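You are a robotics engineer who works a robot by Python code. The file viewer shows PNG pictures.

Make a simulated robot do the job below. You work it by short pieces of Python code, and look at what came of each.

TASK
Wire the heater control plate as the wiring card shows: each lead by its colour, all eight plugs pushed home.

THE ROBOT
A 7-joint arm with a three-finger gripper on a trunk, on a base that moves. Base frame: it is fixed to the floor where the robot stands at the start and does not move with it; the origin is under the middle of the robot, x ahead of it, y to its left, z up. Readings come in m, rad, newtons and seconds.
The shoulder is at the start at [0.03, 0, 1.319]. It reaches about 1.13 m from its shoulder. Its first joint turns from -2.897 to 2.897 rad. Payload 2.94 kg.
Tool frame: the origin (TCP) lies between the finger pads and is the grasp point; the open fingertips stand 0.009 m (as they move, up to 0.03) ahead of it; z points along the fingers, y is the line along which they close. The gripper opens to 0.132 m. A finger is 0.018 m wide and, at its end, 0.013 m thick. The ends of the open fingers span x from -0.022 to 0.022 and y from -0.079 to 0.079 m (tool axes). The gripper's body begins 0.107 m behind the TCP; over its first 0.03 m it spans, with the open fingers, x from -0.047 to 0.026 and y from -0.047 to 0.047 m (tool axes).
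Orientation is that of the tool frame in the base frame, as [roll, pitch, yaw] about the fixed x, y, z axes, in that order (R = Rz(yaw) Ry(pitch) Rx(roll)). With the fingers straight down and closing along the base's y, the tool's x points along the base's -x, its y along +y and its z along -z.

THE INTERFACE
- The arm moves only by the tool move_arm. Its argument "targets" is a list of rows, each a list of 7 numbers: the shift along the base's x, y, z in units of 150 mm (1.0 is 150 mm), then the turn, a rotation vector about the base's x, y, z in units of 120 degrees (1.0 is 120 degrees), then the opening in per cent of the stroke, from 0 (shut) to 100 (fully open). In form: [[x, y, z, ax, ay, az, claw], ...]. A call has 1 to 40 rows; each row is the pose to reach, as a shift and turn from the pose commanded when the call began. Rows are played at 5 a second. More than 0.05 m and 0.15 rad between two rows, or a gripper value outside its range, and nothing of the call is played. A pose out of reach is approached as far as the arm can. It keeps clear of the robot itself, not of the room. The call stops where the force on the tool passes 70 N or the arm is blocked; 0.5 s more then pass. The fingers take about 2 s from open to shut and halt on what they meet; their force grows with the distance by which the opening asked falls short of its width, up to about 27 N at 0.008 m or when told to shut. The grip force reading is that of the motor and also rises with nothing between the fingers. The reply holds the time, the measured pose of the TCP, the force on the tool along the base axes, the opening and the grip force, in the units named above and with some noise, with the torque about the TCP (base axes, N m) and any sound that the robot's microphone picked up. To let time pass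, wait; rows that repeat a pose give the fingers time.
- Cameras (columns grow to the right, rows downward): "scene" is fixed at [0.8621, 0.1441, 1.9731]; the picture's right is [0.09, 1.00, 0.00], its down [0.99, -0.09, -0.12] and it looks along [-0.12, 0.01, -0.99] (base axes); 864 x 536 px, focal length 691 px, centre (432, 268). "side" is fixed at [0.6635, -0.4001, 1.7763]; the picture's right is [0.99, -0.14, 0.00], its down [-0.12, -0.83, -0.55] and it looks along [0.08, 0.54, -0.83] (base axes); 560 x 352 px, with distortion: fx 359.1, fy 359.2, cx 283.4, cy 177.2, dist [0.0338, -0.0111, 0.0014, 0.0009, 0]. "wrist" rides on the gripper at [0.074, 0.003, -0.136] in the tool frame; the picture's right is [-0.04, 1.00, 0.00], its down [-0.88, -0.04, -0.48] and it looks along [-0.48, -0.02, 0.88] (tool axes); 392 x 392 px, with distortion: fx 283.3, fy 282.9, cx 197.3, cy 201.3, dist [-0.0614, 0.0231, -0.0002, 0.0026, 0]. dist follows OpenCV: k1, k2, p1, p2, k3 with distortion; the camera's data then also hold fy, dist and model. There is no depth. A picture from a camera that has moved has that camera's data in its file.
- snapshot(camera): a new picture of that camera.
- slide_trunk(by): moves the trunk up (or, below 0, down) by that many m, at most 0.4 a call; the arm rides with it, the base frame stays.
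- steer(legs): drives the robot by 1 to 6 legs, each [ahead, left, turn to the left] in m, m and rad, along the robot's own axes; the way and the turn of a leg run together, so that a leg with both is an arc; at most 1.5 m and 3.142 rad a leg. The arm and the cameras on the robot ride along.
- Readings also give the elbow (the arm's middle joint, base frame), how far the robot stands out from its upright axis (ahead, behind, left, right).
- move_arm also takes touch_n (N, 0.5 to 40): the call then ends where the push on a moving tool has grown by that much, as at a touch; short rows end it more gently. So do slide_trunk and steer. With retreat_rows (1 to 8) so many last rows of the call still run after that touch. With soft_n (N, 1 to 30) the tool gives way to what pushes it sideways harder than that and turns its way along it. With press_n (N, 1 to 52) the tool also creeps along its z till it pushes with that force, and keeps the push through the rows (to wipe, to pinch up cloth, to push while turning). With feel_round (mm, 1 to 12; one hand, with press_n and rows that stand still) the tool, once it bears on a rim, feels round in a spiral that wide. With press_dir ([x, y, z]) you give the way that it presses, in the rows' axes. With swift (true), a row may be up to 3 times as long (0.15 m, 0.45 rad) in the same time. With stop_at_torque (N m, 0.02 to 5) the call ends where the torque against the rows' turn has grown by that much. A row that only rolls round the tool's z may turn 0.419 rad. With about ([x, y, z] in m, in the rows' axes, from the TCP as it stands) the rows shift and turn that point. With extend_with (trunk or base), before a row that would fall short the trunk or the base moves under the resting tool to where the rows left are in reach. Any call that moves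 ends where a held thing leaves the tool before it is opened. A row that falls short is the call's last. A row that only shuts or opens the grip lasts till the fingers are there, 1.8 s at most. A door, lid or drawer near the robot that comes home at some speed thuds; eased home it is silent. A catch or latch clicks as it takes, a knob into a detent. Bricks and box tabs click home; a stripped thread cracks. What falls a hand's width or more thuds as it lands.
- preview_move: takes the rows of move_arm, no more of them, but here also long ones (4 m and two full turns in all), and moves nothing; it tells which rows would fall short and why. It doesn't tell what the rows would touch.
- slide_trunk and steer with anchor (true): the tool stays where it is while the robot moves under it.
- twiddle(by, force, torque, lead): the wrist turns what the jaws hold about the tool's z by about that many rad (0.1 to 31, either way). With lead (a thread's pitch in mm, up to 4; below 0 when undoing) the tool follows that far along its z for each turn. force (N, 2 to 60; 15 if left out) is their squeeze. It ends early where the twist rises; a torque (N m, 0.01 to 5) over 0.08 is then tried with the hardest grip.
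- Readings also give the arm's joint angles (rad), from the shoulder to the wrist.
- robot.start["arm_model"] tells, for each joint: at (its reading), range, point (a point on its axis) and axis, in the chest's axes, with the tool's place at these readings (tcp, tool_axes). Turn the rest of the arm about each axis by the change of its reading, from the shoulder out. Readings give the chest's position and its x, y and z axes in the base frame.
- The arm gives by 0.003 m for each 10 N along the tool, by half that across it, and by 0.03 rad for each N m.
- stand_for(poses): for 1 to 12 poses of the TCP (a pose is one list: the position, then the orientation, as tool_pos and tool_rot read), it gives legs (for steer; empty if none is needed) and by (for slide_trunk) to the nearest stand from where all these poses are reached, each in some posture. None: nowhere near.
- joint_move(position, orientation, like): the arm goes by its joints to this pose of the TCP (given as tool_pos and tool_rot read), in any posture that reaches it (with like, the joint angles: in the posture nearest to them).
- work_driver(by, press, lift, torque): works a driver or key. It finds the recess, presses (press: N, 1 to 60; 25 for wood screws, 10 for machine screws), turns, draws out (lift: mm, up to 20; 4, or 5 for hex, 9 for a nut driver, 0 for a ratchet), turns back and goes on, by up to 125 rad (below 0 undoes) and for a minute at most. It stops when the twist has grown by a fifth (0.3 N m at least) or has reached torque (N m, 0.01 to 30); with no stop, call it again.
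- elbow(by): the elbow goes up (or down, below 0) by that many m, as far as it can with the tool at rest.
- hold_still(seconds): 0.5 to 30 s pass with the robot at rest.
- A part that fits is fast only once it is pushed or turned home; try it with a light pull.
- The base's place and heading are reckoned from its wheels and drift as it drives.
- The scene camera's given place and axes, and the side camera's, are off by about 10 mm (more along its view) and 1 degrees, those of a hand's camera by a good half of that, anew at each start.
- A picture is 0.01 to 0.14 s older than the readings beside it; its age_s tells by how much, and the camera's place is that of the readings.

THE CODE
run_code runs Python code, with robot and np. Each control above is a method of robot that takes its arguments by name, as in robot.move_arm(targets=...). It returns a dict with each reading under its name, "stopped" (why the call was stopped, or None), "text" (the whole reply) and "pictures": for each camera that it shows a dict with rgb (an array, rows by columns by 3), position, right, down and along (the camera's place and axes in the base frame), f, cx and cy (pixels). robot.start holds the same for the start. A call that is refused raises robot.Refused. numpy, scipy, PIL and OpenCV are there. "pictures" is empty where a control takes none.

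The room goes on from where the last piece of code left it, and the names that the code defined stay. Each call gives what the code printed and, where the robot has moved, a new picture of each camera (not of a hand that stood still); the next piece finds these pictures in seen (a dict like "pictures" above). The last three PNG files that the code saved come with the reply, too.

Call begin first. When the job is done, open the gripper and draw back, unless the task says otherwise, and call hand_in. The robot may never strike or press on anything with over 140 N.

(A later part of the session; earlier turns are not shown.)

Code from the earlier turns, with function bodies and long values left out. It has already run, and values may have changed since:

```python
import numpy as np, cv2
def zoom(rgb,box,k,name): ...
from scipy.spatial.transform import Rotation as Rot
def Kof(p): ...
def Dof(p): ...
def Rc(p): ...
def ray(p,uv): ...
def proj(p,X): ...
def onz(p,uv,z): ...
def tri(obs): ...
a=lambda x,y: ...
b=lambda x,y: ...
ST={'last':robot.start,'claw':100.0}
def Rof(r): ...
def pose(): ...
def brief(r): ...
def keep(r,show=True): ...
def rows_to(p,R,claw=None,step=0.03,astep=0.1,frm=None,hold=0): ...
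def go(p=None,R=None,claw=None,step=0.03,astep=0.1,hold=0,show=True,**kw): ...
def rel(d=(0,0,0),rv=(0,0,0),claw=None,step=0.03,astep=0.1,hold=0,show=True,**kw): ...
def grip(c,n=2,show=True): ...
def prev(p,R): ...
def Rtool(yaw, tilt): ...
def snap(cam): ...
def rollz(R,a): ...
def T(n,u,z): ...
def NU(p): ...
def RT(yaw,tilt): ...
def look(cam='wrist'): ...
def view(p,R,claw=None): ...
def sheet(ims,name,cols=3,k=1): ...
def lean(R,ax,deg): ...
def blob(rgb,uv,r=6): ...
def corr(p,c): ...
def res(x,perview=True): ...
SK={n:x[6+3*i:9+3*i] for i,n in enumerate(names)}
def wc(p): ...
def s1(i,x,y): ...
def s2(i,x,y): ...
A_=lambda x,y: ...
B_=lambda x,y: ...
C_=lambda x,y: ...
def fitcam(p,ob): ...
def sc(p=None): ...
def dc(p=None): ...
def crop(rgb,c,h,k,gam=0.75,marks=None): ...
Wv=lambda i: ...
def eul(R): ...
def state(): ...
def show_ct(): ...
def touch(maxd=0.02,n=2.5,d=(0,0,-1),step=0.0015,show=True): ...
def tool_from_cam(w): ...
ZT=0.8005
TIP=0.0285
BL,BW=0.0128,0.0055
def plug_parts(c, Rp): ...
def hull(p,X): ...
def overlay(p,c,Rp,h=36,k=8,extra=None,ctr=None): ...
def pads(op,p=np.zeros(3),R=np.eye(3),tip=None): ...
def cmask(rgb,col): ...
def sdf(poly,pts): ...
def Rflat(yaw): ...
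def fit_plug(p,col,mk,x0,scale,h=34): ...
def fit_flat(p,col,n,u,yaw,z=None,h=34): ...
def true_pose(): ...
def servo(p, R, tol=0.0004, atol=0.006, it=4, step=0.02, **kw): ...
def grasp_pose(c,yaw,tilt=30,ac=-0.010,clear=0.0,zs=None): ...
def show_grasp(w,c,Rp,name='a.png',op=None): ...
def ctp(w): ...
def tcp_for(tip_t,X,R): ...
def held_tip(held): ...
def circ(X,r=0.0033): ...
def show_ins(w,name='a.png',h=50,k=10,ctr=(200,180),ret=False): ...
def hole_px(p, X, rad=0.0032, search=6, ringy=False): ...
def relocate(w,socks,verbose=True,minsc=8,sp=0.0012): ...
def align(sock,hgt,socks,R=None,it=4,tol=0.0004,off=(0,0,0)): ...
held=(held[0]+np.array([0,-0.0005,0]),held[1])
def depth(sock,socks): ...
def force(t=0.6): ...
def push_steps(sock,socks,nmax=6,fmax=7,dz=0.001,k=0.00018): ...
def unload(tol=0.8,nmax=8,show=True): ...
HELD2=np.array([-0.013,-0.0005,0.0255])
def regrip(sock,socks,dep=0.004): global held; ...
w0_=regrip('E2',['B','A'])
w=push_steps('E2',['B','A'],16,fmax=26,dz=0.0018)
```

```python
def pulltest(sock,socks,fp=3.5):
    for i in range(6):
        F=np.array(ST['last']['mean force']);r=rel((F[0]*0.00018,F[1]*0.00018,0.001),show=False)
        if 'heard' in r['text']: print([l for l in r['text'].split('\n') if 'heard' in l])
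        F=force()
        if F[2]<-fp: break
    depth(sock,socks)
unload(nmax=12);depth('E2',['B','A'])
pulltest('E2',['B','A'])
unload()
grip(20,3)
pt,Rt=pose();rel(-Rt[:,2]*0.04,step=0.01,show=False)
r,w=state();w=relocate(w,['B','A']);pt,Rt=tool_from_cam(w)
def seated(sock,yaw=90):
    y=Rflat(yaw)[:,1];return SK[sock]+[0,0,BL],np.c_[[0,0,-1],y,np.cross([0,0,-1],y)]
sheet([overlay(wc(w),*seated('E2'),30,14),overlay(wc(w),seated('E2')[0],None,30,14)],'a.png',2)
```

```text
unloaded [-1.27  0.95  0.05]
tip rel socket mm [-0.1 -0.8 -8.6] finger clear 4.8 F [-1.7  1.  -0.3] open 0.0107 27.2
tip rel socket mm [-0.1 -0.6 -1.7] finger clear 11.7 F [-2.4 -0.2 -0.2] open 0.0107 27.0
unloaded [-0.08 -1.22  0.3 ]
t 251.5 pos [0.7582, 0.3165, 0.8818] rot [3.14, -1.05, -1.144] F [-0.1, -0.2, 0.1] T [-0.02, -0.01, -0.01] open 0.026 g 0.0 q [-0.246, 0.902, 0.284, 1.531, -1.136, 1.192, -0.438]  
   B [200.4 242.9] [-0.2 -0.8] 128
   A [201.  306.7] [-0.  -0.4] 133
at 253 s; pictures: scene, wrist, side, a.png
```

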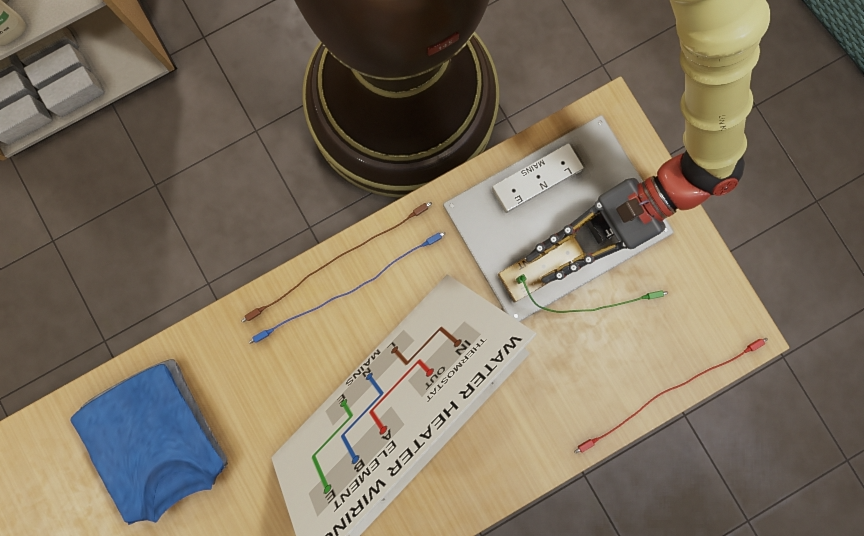

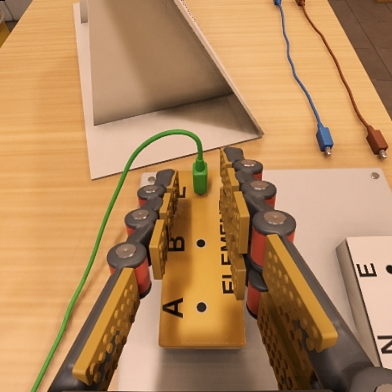

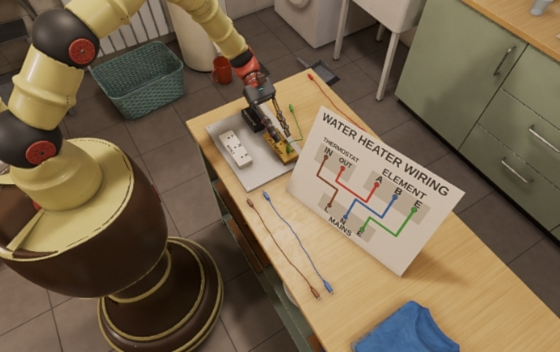

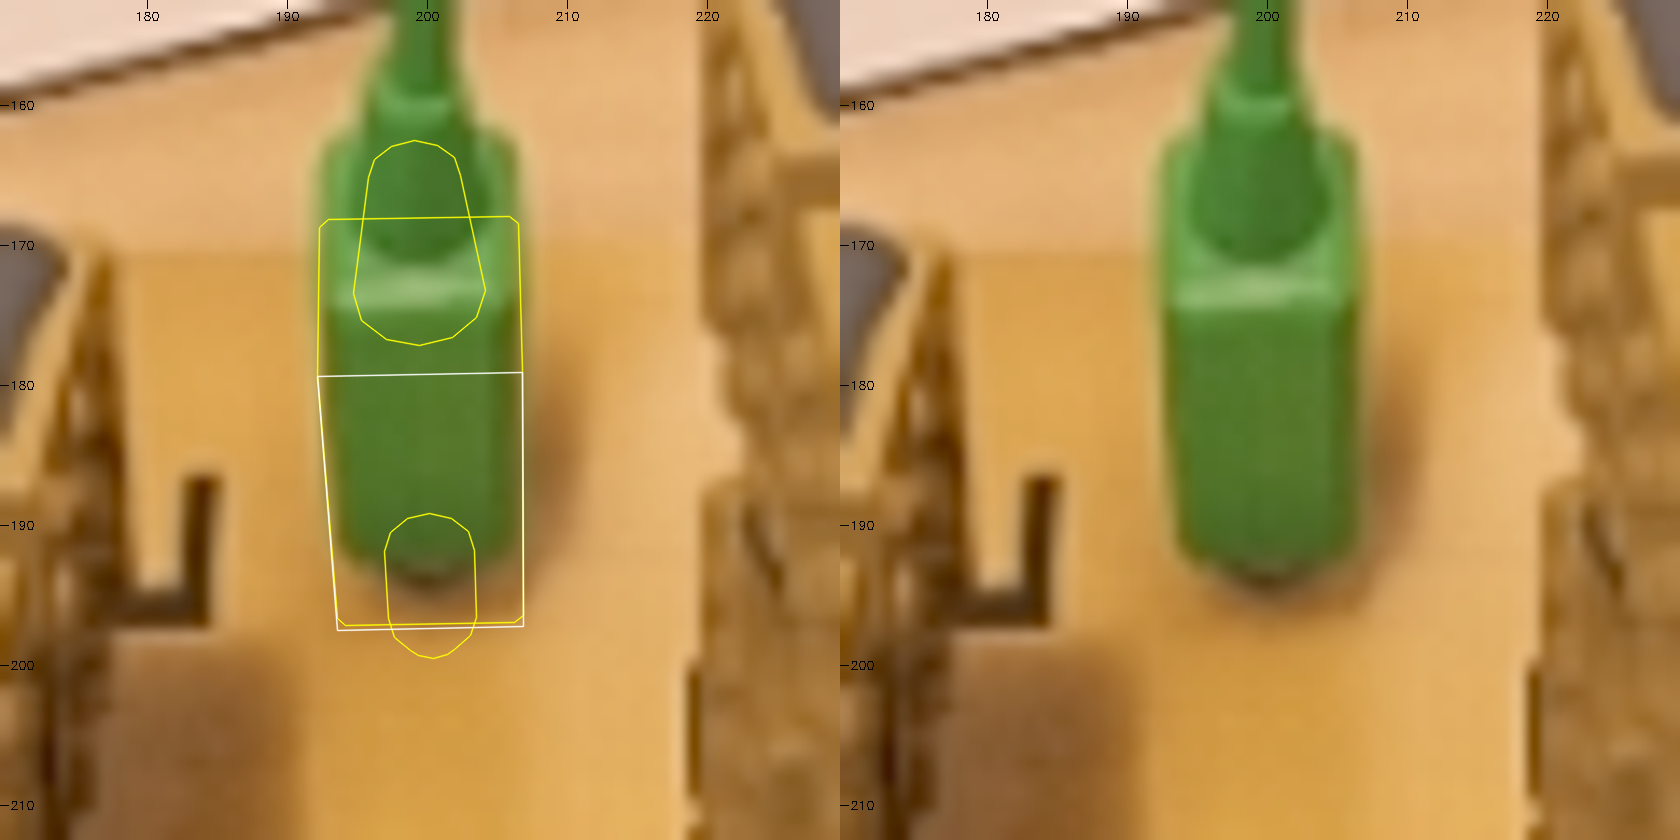

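```python
pt,Rt=pose();rel(Rt[:,2]*0.036,step=0.008,claw=15,show=False)
w0_=regrip('E2',['B','A'],dep=0.003)
grip(0,3)
w=push_steps('E2',['B','A'],18,fmax=24,dz=0.0018)
def ease(fz=4.0,nmax=10):
    for i in range(nmax):
        F=np.array(ST['last'].get('mean force',ST['last']['ft_force']))
        if F[2]<fz+1.5 and np.linalg.norm(F[:2])<3: break
        rel((F[0]*0.00015,F[1]*0.00015,np.clip((F[2]-fz)*0.00028,0,0.003)),show=False);F=force()
    print('eased',F)
ease()
grip(20,3)
pt,Rt=pose();rel(-Rt[:,2]*0.04,step=0.01,show=False)
r,w=state();w=relocate(w,['B','A']);pt,Rt=tool_from_cam(w)
sheet([overlay(wc(w),*seated('E2'),30,14),overlay(wc(w),seated('E2')[0],None,30,14)],'a.png',2)
```

```text
regrip err [0.2 2.4 3. ]
  regrip err [-0.5  0.3  0.5]
t 257.5 pos [0.7595, 0.3166, 0.8806] rot [-3.141, -1.047, -1.147] F [0.2, 0.1, 0.2] T [-0.03, -0.02, 0.02] open 0.0106 g 27.1 q [-0.248, 0.899, 0.291, 1.527, -1.131, 1.189, -0.44]  
[ 0.8225 -0.0196  0.8805] tip rel socket mm [ 0.6  0.2 -2.7] finger clear 11.5 F [ 0.2 -1.1  5.1] open 0.0106 27.0
[ 0.8215 -0.0188  0.8799] tip rel socket mm [ 0.5  0.3 -3. ] finger clear 11.2 F [-1.7  1.1  7.2] open 0.0111 27.0
[ 0.8225 -0.0193  0.8792] tip rel socket mm [ 0.7  0.3 -4.4] finger clear 9.8 F [-2.7  1.   9.9] open 0.0111 26.8
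[ 0.8227 -0.0194  0.8755] tip rel socket mm [ 0.7  0.3 -7.7] finger clear 6.5 F [-0.9 -0.2  7.7] open 0.0111 26.5
[ 0.8223 -0.0194  0.8754] tip rel socket mm [ 0.6  0.2 -8.8] finger clear 5.4 F [-0.4 -0.3  9.7] open 0.0111 27.3
[ 0.8223 -0.0194  0.8754] tip rel socket mm [ 0.6  0.2 -8.6] finger clear 5.6 F [-0.9 -1.  12.4] open 0.0111 27.0
[ 0.8223 -0.0193  0.8754] tip rel socket mm [ 0.7  0.2 -8.5] finger clear 5.7 F [-0.8  0.2 17.6] open 0.0111 26.5
[ 0.8224 -0.0193  0.8753] tip rel socket mm [  0.9  -0.5 -10.6] finger clear 3.6 F [-2.1  0.1 22.8] open 0.0107 26.9
[ 0.8223 -0.0191  0.8752] tip rel socket mm [ 0.8  0.  -9.2] finger clear 5.0 F [-0.6 -2.1 28. ] open 0.0107 27.0
eased [1.62 2.02 4.2 ]
t 272.0 pos [0.7595, 0.3164, 0.8753] rot [3.139, -1.054, -1.147] F [-0.8, -0.1, 0.4] T [-0.02, -0.03, 0.0] open 0.0259 g 0.2 q [-0.25, 0.913, 0.297, 1.513, -1.136, 1.194, -0.433]  
   B [198.1 239.1] [-0.8 -0.9] 123
   A [198.2 304.7] [-1. -1.] 136
at 274 s; pictures: scene, wrist, side, a.png
```

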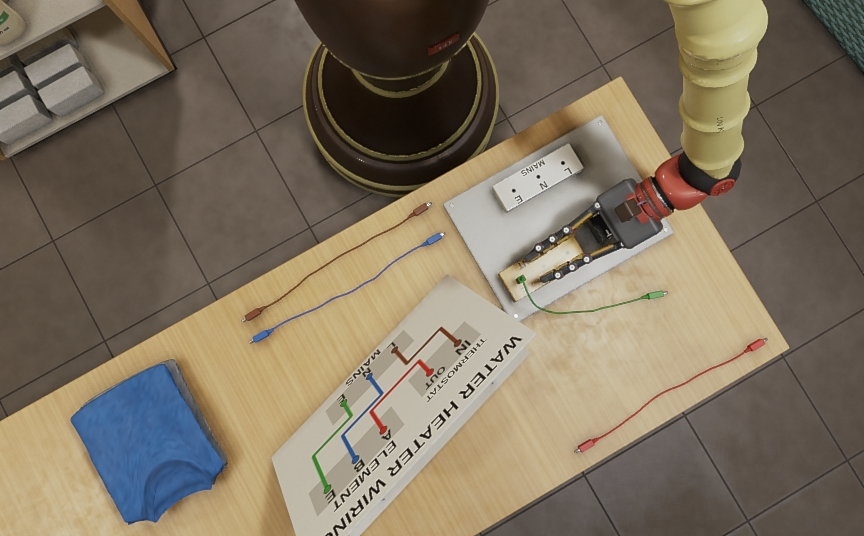

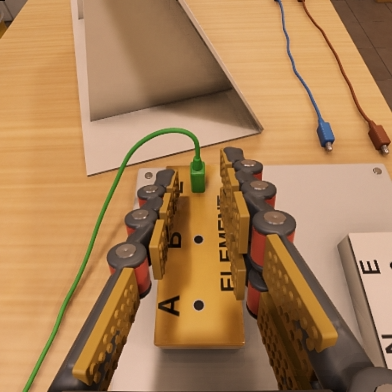

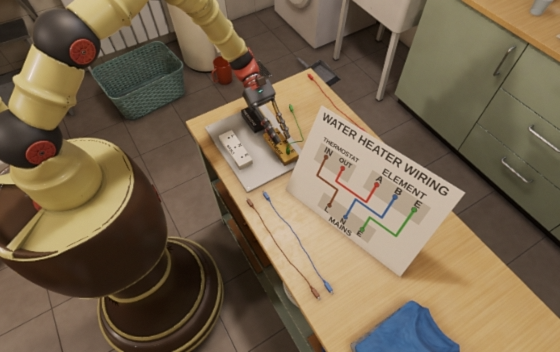

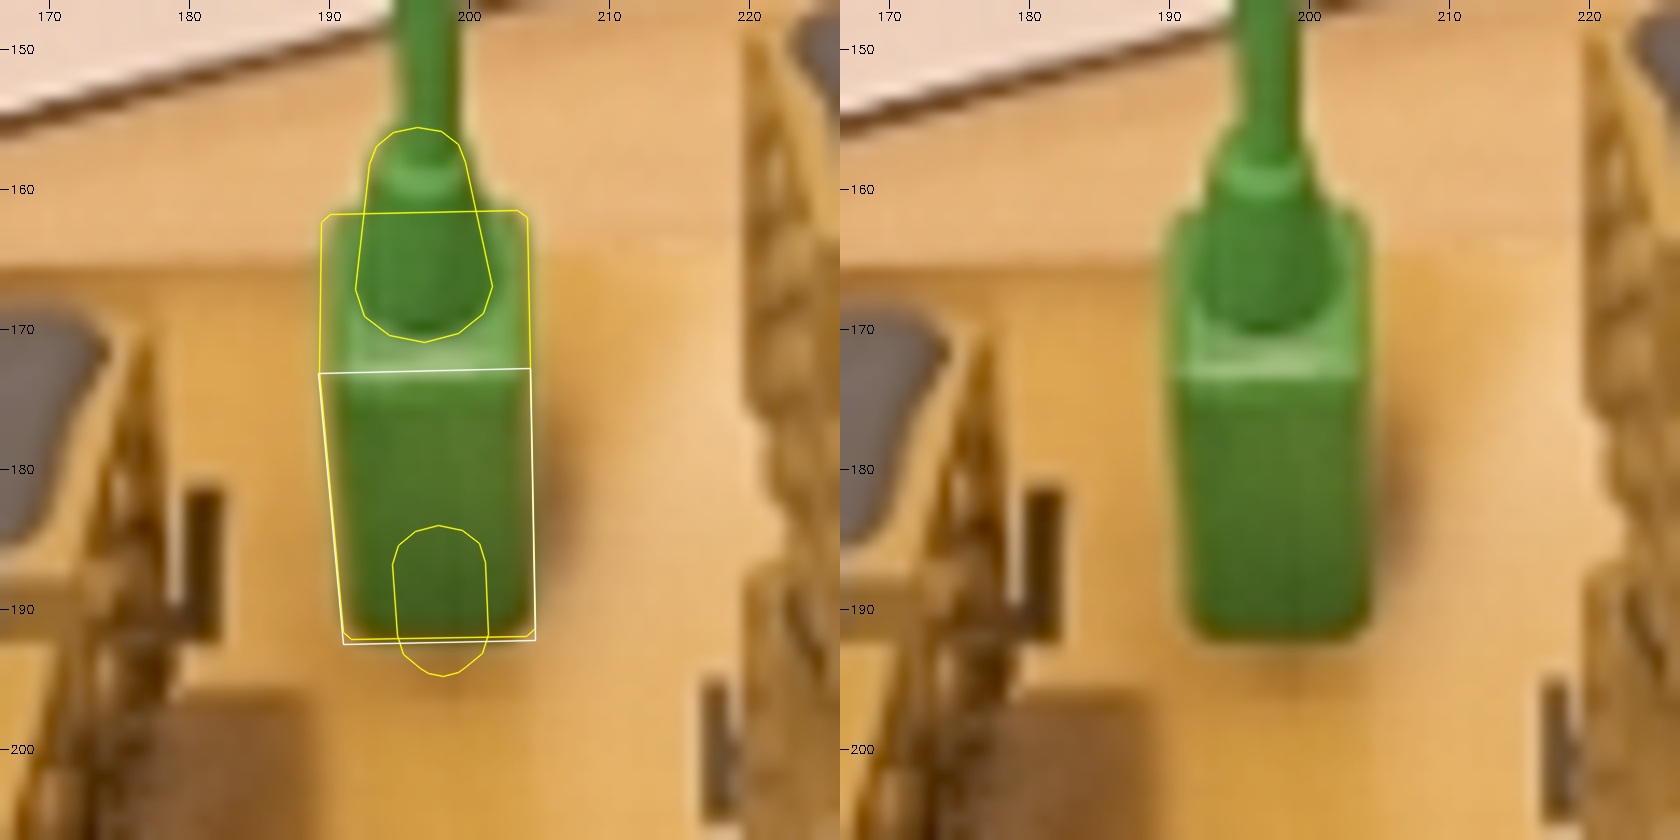

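```python
def keep(r,show=True):
    ST['last']=r
    if show: brief(r)
    else:
        for l in r['text'].split('\n'):
            if l.startswith('heard') or 'short' in l: print('   >>',l)
    return r
def scene_plug(col,uv,uvpin,z=None):
    p=sc(snap('scene'));z=z or ZT;c=NU(onz(p,uv,z+BW));d=NU(onz(p,uvpin,z+BW))-c
    x,_=fit_flat(p,col,c[0],c[1],np.degrees(np.arctan2(d[1],d[0])),z,h=16);print('scene',c,x);return x
AC=-0.0105
def hover(col,x,clear,z=None,tol=0.001,tilt=30):
    c=T(x[0],x[1],(z or ZT)+BW);pg,Rg=grasp_pose(c,x[2],tilt,AC,clear,z)
    pt,Rt,w=servo(pg,Rg,tol=tol,atol=0.01,it=3)
    x,(c,Rp)=fit_flat(wc(w),col,*x,z=z);print('hover',clear,'fit',x)
    pt,Rt=tool_from_cam(w);return x,overlay(wc(w),c,Rp,45,7,pads(ST['last']['opening'],pt,Rt),ctr=(200,160))
pt,Rt=pose();rel((0,0,0.06),show=False)
x=scene_plug('green',(655,295),(668,293))
c=T(x[0],x[1],ZT+BW);pg,Rg=grasp_pose(c,x[2],30,AC,0.05);print(prev(pg,Rg))
go(T(0.90,0.16,0.98),RT(85,0),claw=17)
go(pg,Rg)
x,i1=hover('green',x,0.04,tol=0.003)
x,i2=hover('green',x,0.018)
sheet([i1,i2],'a.png',2)
```

```text
scene [0.9584 0.1562 0.806 ] [ 0.9576  0.1566 71.7357]
every row is in reach
t 278.0 pos [0.755, 0.5109, 0.9773] rot [-3.137, -0.001, -1.244] F [-0.6, -0.1, -0.6] T [0.02, 0.03, 0.01] open 0.023 g 0.1 q [-0.143, 0.681, 0.133, 1.475, -0.002, 0.845, -1.332]  
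t 280.1 pos [0.8132, 0.5165, 0.8878] rot [3.14, 0.522, -1.468] F [-0.1, 0.5, 0.0] T [-0.02, 0.0, 0.03] open 0.023 g 0.1 q [0.073, 0.834, 0.239, 1.37, 0.812, 0.733, -1.955]  
hover 0.04 fit [ 0.9586  0.156  71.7204]
hover 0.018 fit [ 0.9586  0.1569 71.7919]
at 286 s; pictures: scene, wrist, side, a.png
```

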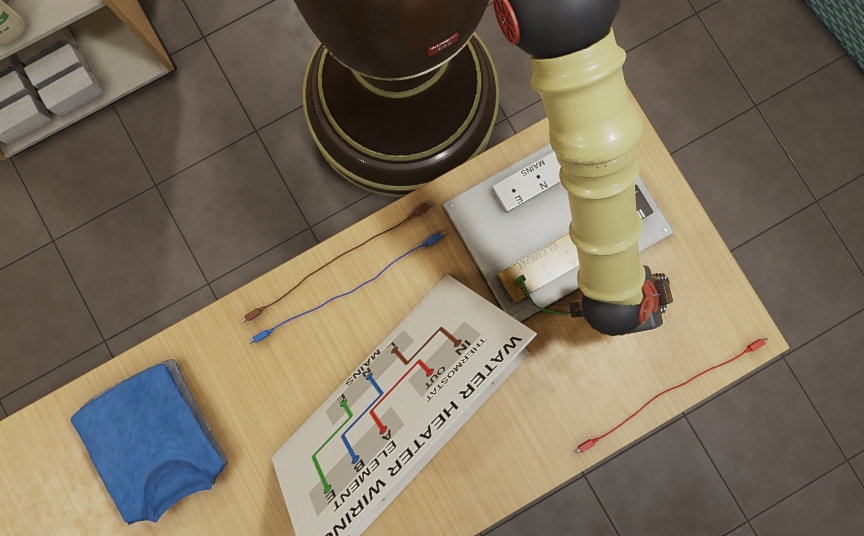

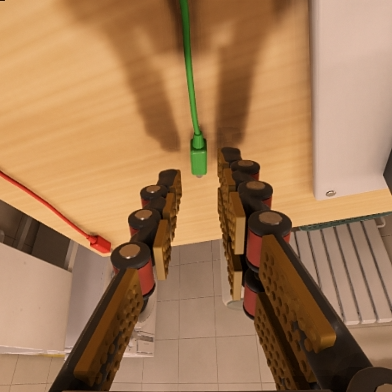

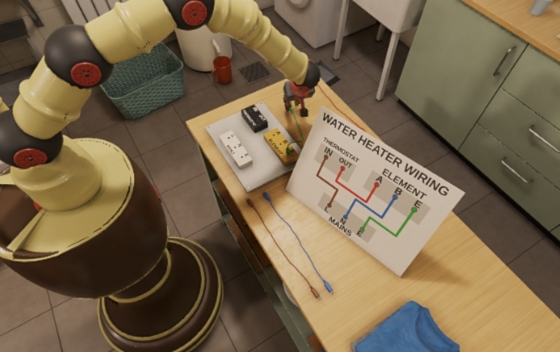

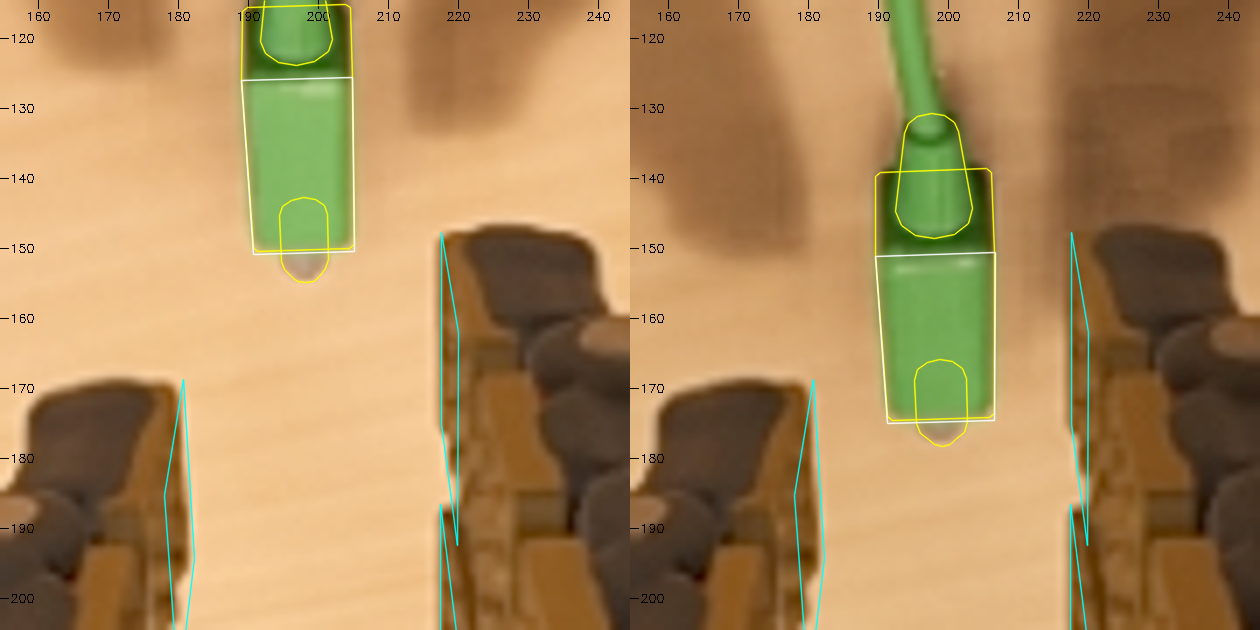

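```python
A_T=np.array([-0.8660,0,0.5]);H_T=np.array([-0.5,0,-0.8660]);RP_T=np.c_[A_T,np.cross(H_T,A_T),H_T]
def fit_held(w,col,s0=0.021,y0=0.0,hh=0.0063,yaw=False):
    def mk(x):
        R=RP_T if not yaw else RP_T@Rot.from_euler('z',x[2],degrees=True).as_matrix()
        return np.array([0.022,x[1],TIP])+H_T*hh+A_T*x[0],R
    x=fit_plug(ctp(w),col,mk,[s0,y0]+([0] if yaw else []),np.array([.001,.001]+([2] if yaw else [])),h=30);print('  in hand s,y',x*1000,'a_c',round((0.0109-x[0])*1000,1));return x,mk(x)
def pick(col,x,z=None,g=3):
    global held
    x,i0=hover(col,x,0.0035,z,tol=0.0005)
    for it in range(3):
        touch(0.007,n=2.0,step=0.001)
        r,w=state();xs,h_=fit_held(w,col,yaw=True);ds=xs[0]-(0.0109-AC)
        if (abs(ds)<0.0009 and abs(xs[1])<0.0015) or it==2: break
        pt,Rt=pose();rel((0,0,0.002),show=False);rel(Rt@(A_T*ds+np.array([0,xs[1]+0.0003,0])),show=False)
    i1=overlay(ctp(w),*h_,45,7,pads(r['opening']),ctr=(200,170))
    grip(g,3);r,w=state();xs,held=fit_held(w,col,xs[0])
    i2=overlay(ctp(w),*held,45,7,pads(r['opening']),ctr=(200,170))
    rel((0,0,0.015),step=0.005,show=False);r,w=state();xs,held=fit_held(w,col,xs[0]);brief(r)
    i3=overlay(ctp(w),*held,45,7,pads(r['opening']),ctr=(200,170))
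    sheet([i1,i2,i3],'a.png',3)
pick('green',x)
```

```text
hover 0.0035 fit [ 0.958   0.1567 71.868 ]
touch [0.9531 0.1423 0.8357] [-0.21, -0.02, 0.25] [-0.01, -0.01, -0.01]
  in hand s,y [ 20.0748  -0.0303 265.2591] a_c -9.2
touch [0.953  0.1415 0.8358] [-0.15, -0.06, 0.02] [-0.01, 0.02, -0.01]
  in hand s,y [ 20.6757   0.0789 132.3687] a_c -9.8
t 295.9 pos [0.8128, 0.517, 0.8359] rot [-3.141, 0.524, -1.473] F [-0.4, -0.7, 2.1] T [0.06, -0.01, 0.0] open 0.0109 g 19.0 q [0.072, 0.901, 0.279, 1.325, 0.869, 0.688, -2.025]  
  in hand s,y [20.4164 -0.4554] a_c -9.5
  in hand s,y [20.4728 -0.4129] a_c -9.6
t 298.0 pos [0.8127, 0.5147, 0.8509] rot [-3.141, 0.522, -1.473] F [1.0, -0.5, 0.2] T [-0.01, -0.03, -0.03] open 0.0109 g 18.9 q [0.072, 0.876, 0.274, 1.339, 0.853, 0.696, -2.004]
at 298 s; pictures: scene, wrist, side, a.png
```

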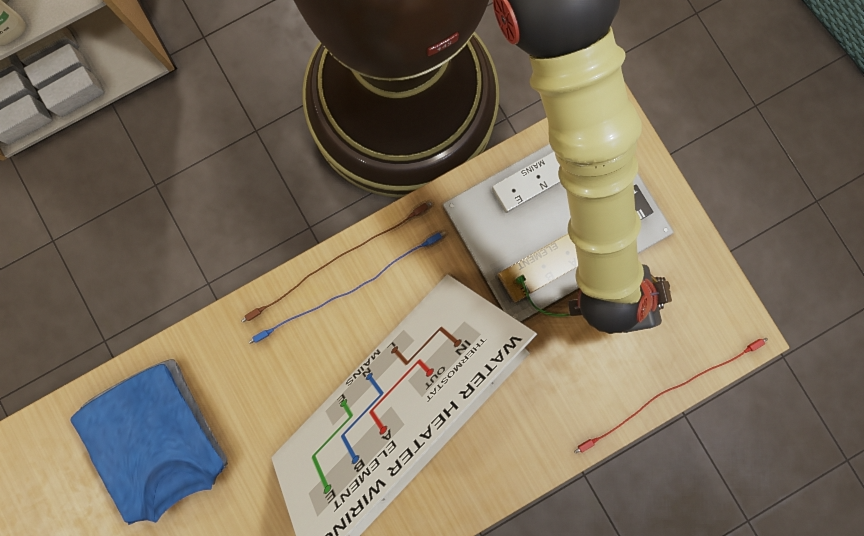

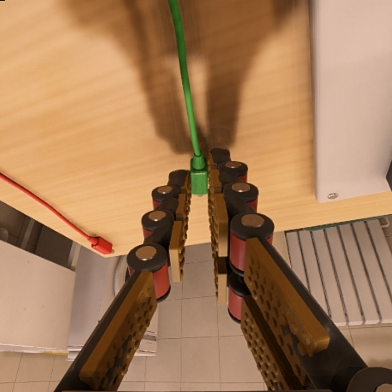

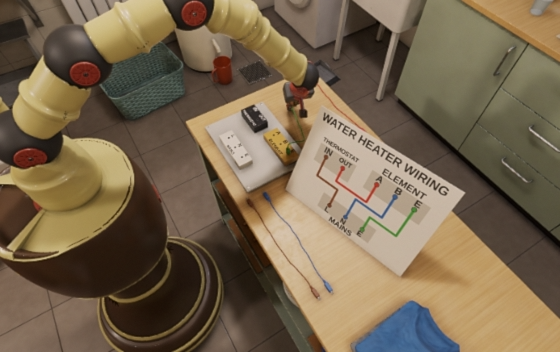

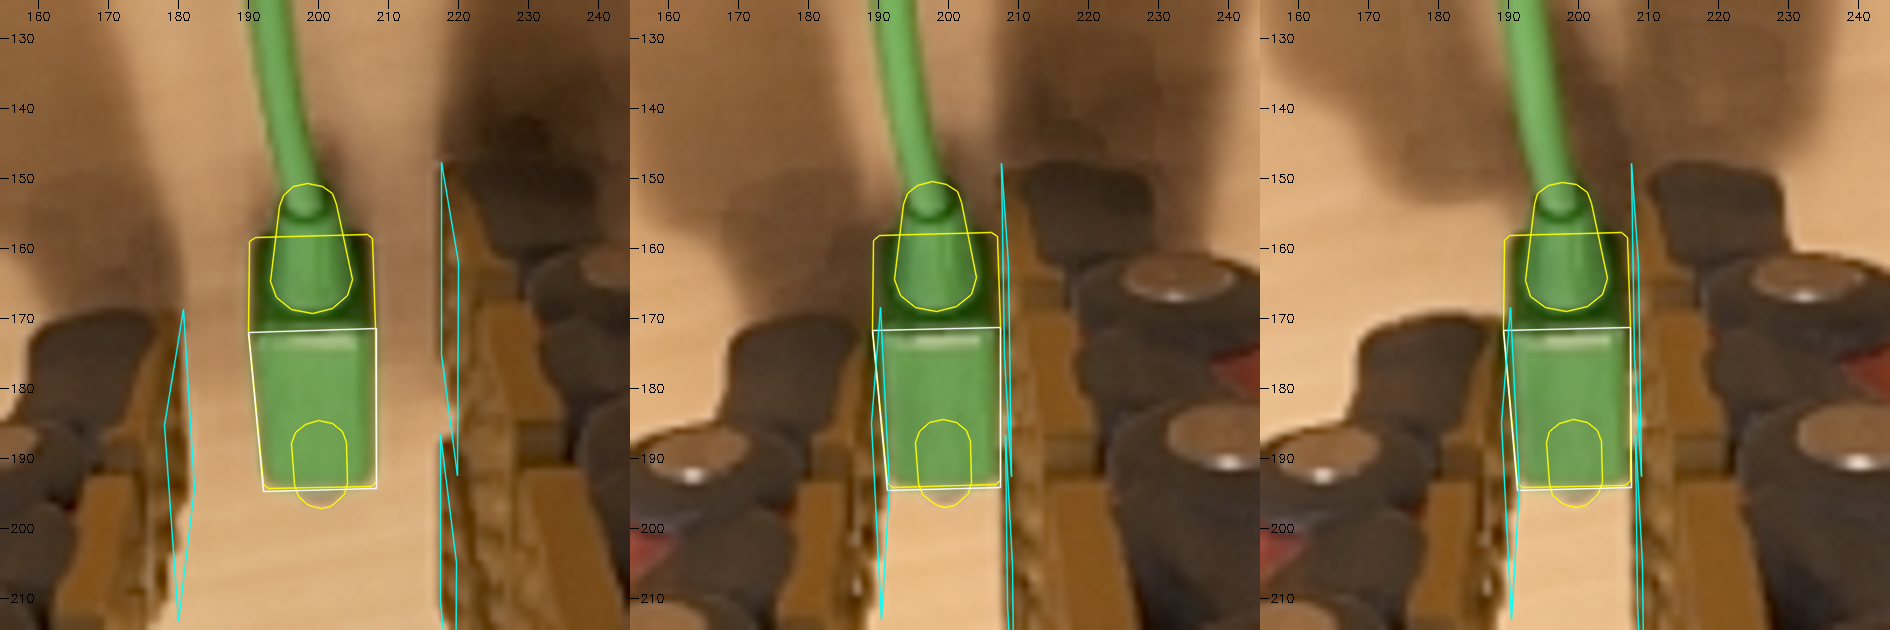

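```python
def carry(n,u,z,yaw,tilt,step=0.012,astep=0.06):
    R=RT(yaw,tilt);r=go(tcp_for(held_tip(held),T(n,u,z),R),R,step=step,astep=astep,show=False)
    print('carry',NU(pose()[0]+pose()[1]@held_tip(held)),r['ft_force'],r['opening'],r['joint angles'],r['stopped'] or '');return r
carry(0.93,0.13,0.88,75,25)
carry(0.85,0.09,0.97,90,10);s1_=snap('side')
carry(0.75,0.06,0.97,90,0);s2_=snap('side')
carry(0.69,0.04,0.92,90,-30);s3_=snap('side')
carry(0.687,0.033,0.868,90,-60);s4_=snap('side')
sheet([q['rgb'][20:220,150:350] for q in(s1_,s2_,s3_,s4_)],'b.png',4,2.3)
r,w=state();xs,held=fit_held(w,'green');show_ins(w,h=70,k=7,ctr=(200,200))
```

```text
carry [0.9298 0.1312 0.8811] [0.1, 0.6, 0.4] 0.0109 [0.115, 0.74, 0.255, 1.438, 0.663, 0.75, -1.925] 
carry [0.8504 0.0899 0.9695] [-0.4, -0.1, -0.2] 0.0109 [0.073, 0.506, 0.22, 1.597, 0.236, 0.84, -1.805] 
carry [0.7502 0.0606 0.9701] [-1.0, 0.4, 0.2] 0.0109 [0.042, 0.286, 0.291, 1.862, 0.002, 0.7, -1.614] 
carry [0.6912 0.0389 0.9191] [-0.3, -0.1, -0.9] 0.0109 [-0.248, 0.279, 0.454, 1.923, -0.763, 0.775, -0.688] 
carry [0.6847 0.0349 0.869 ] [0.1, 0.9, -0.4] 0.0109 [-0.469, 0.613, 0.548, 1.691, -0.977, 1.192, -0.272] 
  in hand s,y [19.7453 -0.4376] a_c -8.8
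at 310 s; pictures: scene, wrist, side, b.png, a.png
```

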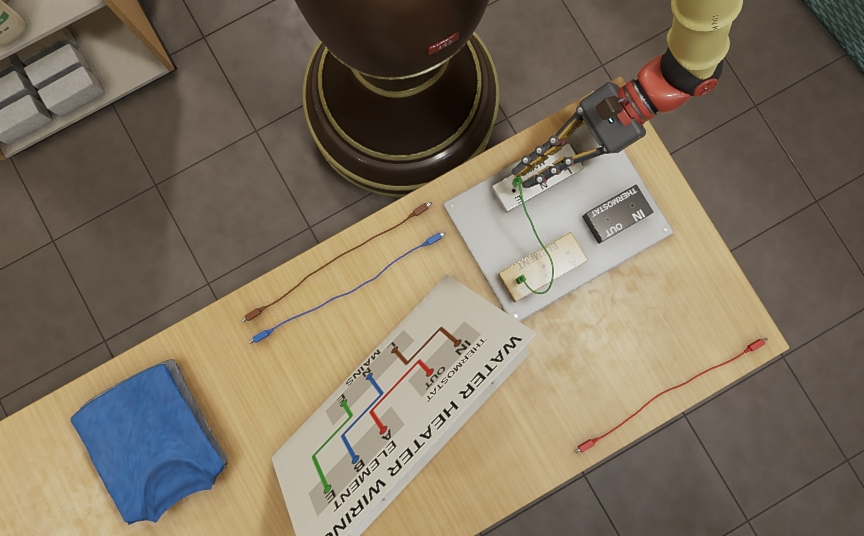

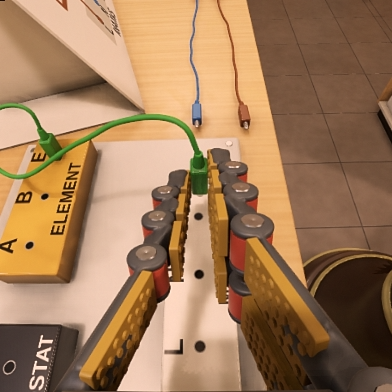

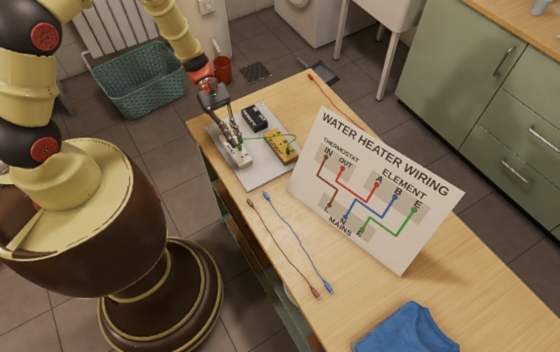

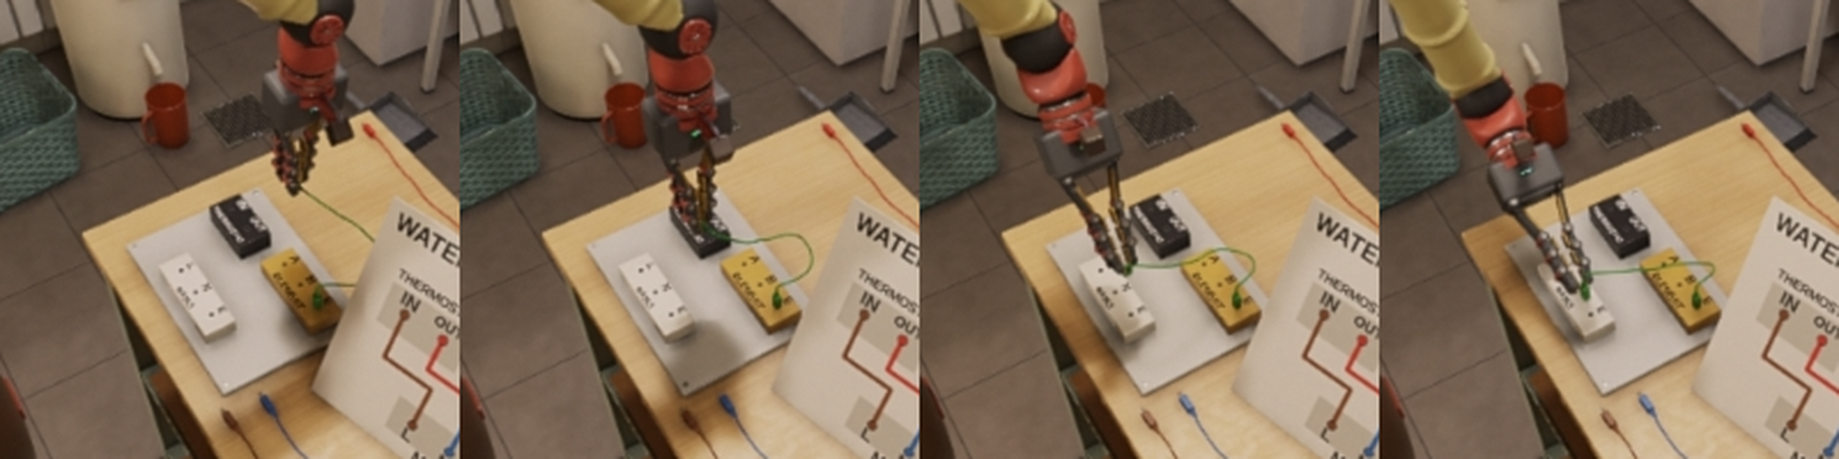

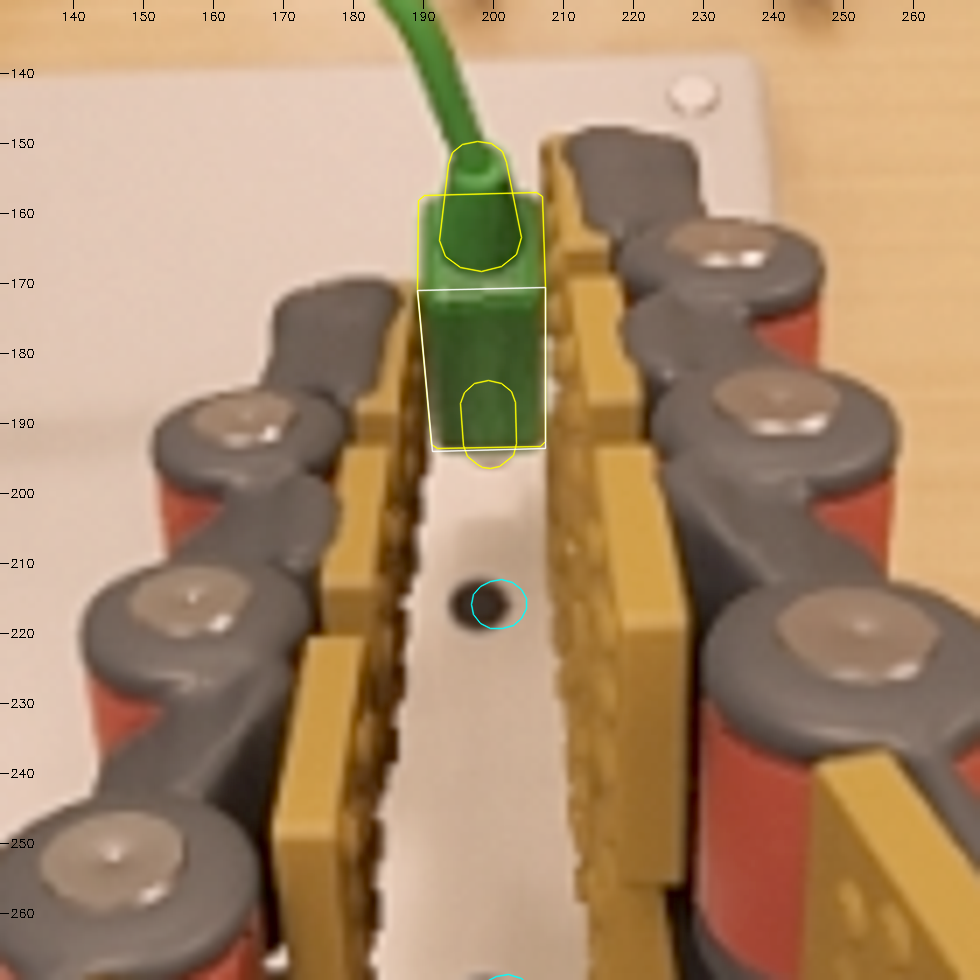

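```python
carry(0.66,0.0,0.885,90,-60)
carry(0.64,-0.08,0.88,90,-55);s1_=snap('scene')
carry(0.69,-0.06,0.87,90,-55);s2_=snap('scene')
carry(0.687,0.033,0.868,90,-60);s3_=snap('scene')
sheet([q['rgb'][130:340,400:610] for q in(s1_,s2_,s3_)],'b.png',3,2.5)
```

```text
carry [ 0.6579 -0.0009  0.884 ] [-0.3, 0.6, -0.5] 0.0109 [-0.429, 0.543, 0.586, 1.785, -1.037, 1.15, -0.225] 
carry [ 0.6421 -0.0792  0.8812] [0.0, -0.4, 0.3] 0.0109 [-0.246, 0.428, 0.641, 1.901, -1.218, 1.012, -0.195] 
carry [ 0.6886 -0.0599  0.8709] [0.2, -0.1, -0.7] 0.0109 [-0.258, 0.518, 0.595, 1.78, -1.164, 1.037, -0.272] 
carry [0.6893 0.0333 0.8672] [0.5, -0.3, 0.5] 0.0109 [-0.463, 0.628, 0.56, 1.669, -0.983, 1.183, -0.267]
at 317 s; pictures: scene, wrist, side, b.png
```

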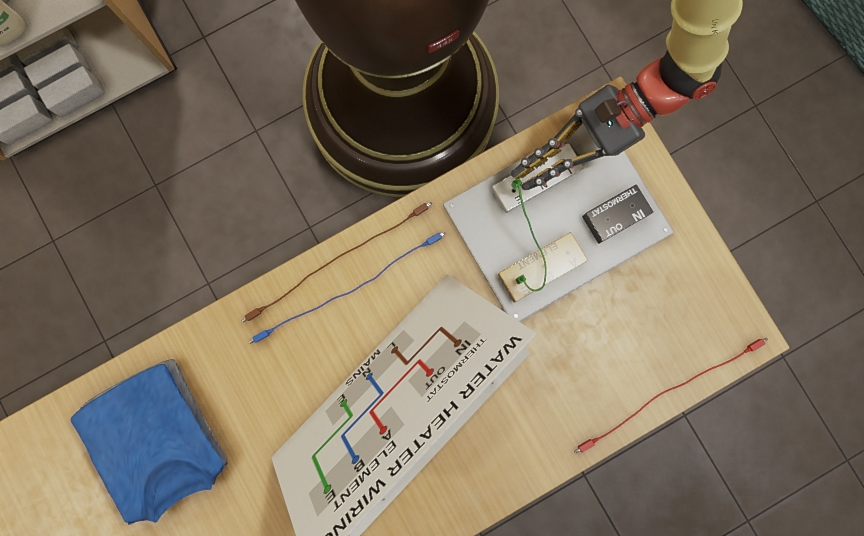

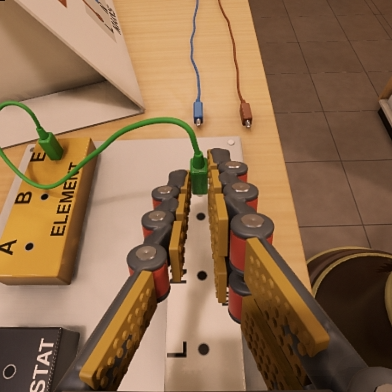

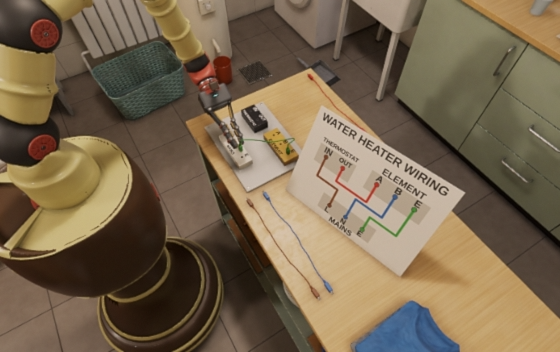

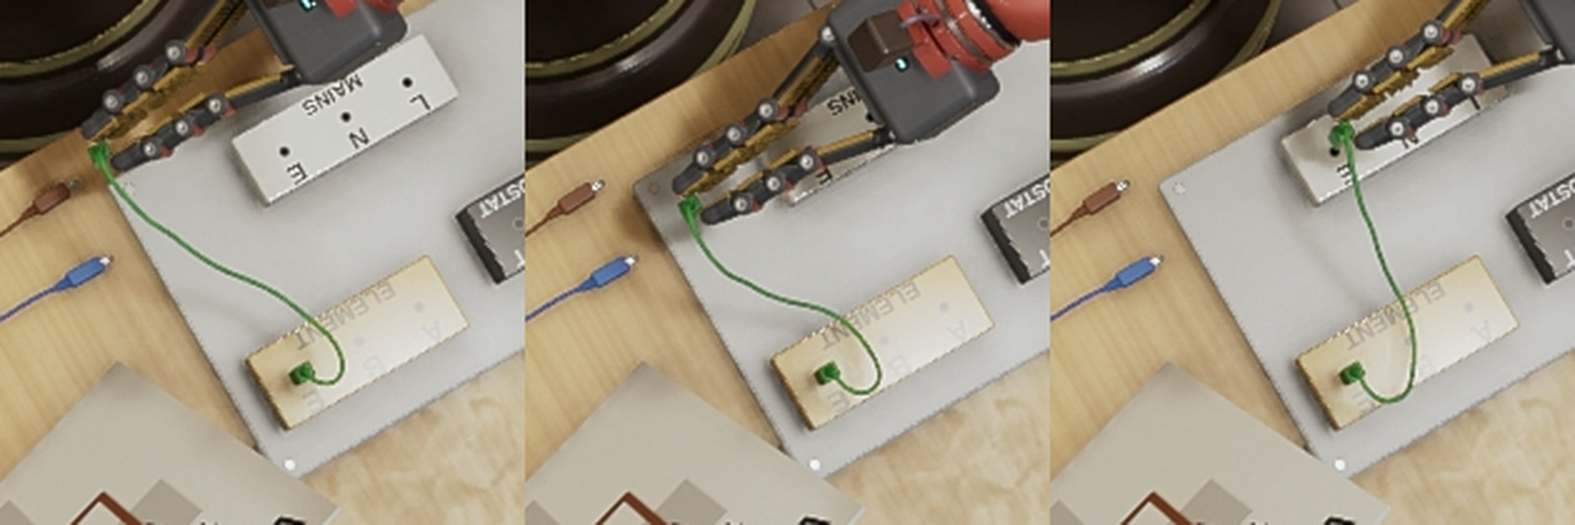

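```python
def start_pin(sock,col,socks,fmax=9):
    global held
    r,w=state();xs,held=fit_held(w,col)
    align(sock,0.016,[sock]+socks,tol=0.0008)
    w0=align(sock,0.008,[sock]+socks,tol=0.0003,it=5)
    touch(0.012,n=3.0,step=0.0007)
    w1=depth(sock,socks)
    w2=push_steps(sock,socks,8,fmax=fmax,dz=0.0013)
    fit_held(w2,col)
    sheet([show_ins(q,h=40,k=8,ret=True) for q in(w0,w1,w2)],'a.png',3)
start_pin('E','green',['N','L'])
```

```text
in hand s,y [19.7784 -0.42  ] a_c -8.9
   E [200.2 215.6] [-2.7  0. ] 101
   N [201.6 274.5] [-2.9  0.4] 121
   L [202.9 347.9] [-3.6  0.9] 111
err [-0.1887 -0.8359 14.4741]
err [-0.6769  0.1725 -0.4522]
   E [199.2 205.2] [-2.1  0.3] 91
   N [200.3 266.6] [-2.3  1.1] 103
   L [201.7 344.7] [-2.9  2.4] 124
err [-0.6869  0.1752  7.5918]
err [ 0.8122 -0.2967 -0.3533]
err [-0.3451 -0.0842 -0.4899]
err [-0.2356  0.5679  0.5883]
err [-0.26   -0.2002 -0.0961]
err [ 0.3112 -0.2012  0.2675]
touch [0.6882 0.0624 0.8721] [-1.63, -1.12, -0.35] [-0.04, 0.06, -0.03]
tip rel socket mm [ 0.3 -0.9 -1.1] finger clear 3.6 F [-2.1 -0.4 -0.4] open 0.0111 19.4
[0.6881 0.0625 0.8719] tip rel socket mm [ 0.4 -0.8 -1.6] finger clear 3.0 F [-0.9 -1.5  3.4] open 0.0111 19.1
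[0.688  0.062  0.8723] tip rel socket mm [ 0.3 -0.8 -1.9] finger clear 2.7 F [ 0.  -0.3  3.7] open 0.0111 19.0
[0.6866 0.0625 0.8717] tip rel socket mm [ 0.4 -0.9 -2.9] finger clear 1.7 F [-0.2 -0.3  4.5] open 0.0111 19.2
[0.6889 0.063  0.8711] tip rel socket mm [ 0.4 -0.8 -3.6] finger clear 0.9 F [-0.5 -0.7  7.4] open 0.0111 19.1
[0.6881 0.0624 0.8696] tip rel socket mm [ 0.5 -0.6 -4.5] finger clear 0.1 F [-0.5 -0.4  8.3] open 0.0111 19.0
[0.6889 0.0634 0.869 ] tip rel socket mm [ 1.  -0.6 -5.2] finger clear -0.7 F [-1.5  1.2 10.8] open 0.0111 18.9
  in hand s,y [20.2857 -0.4043] a_c -9.4
at 337 s; pictures: scene, wrist, side, a.png
```

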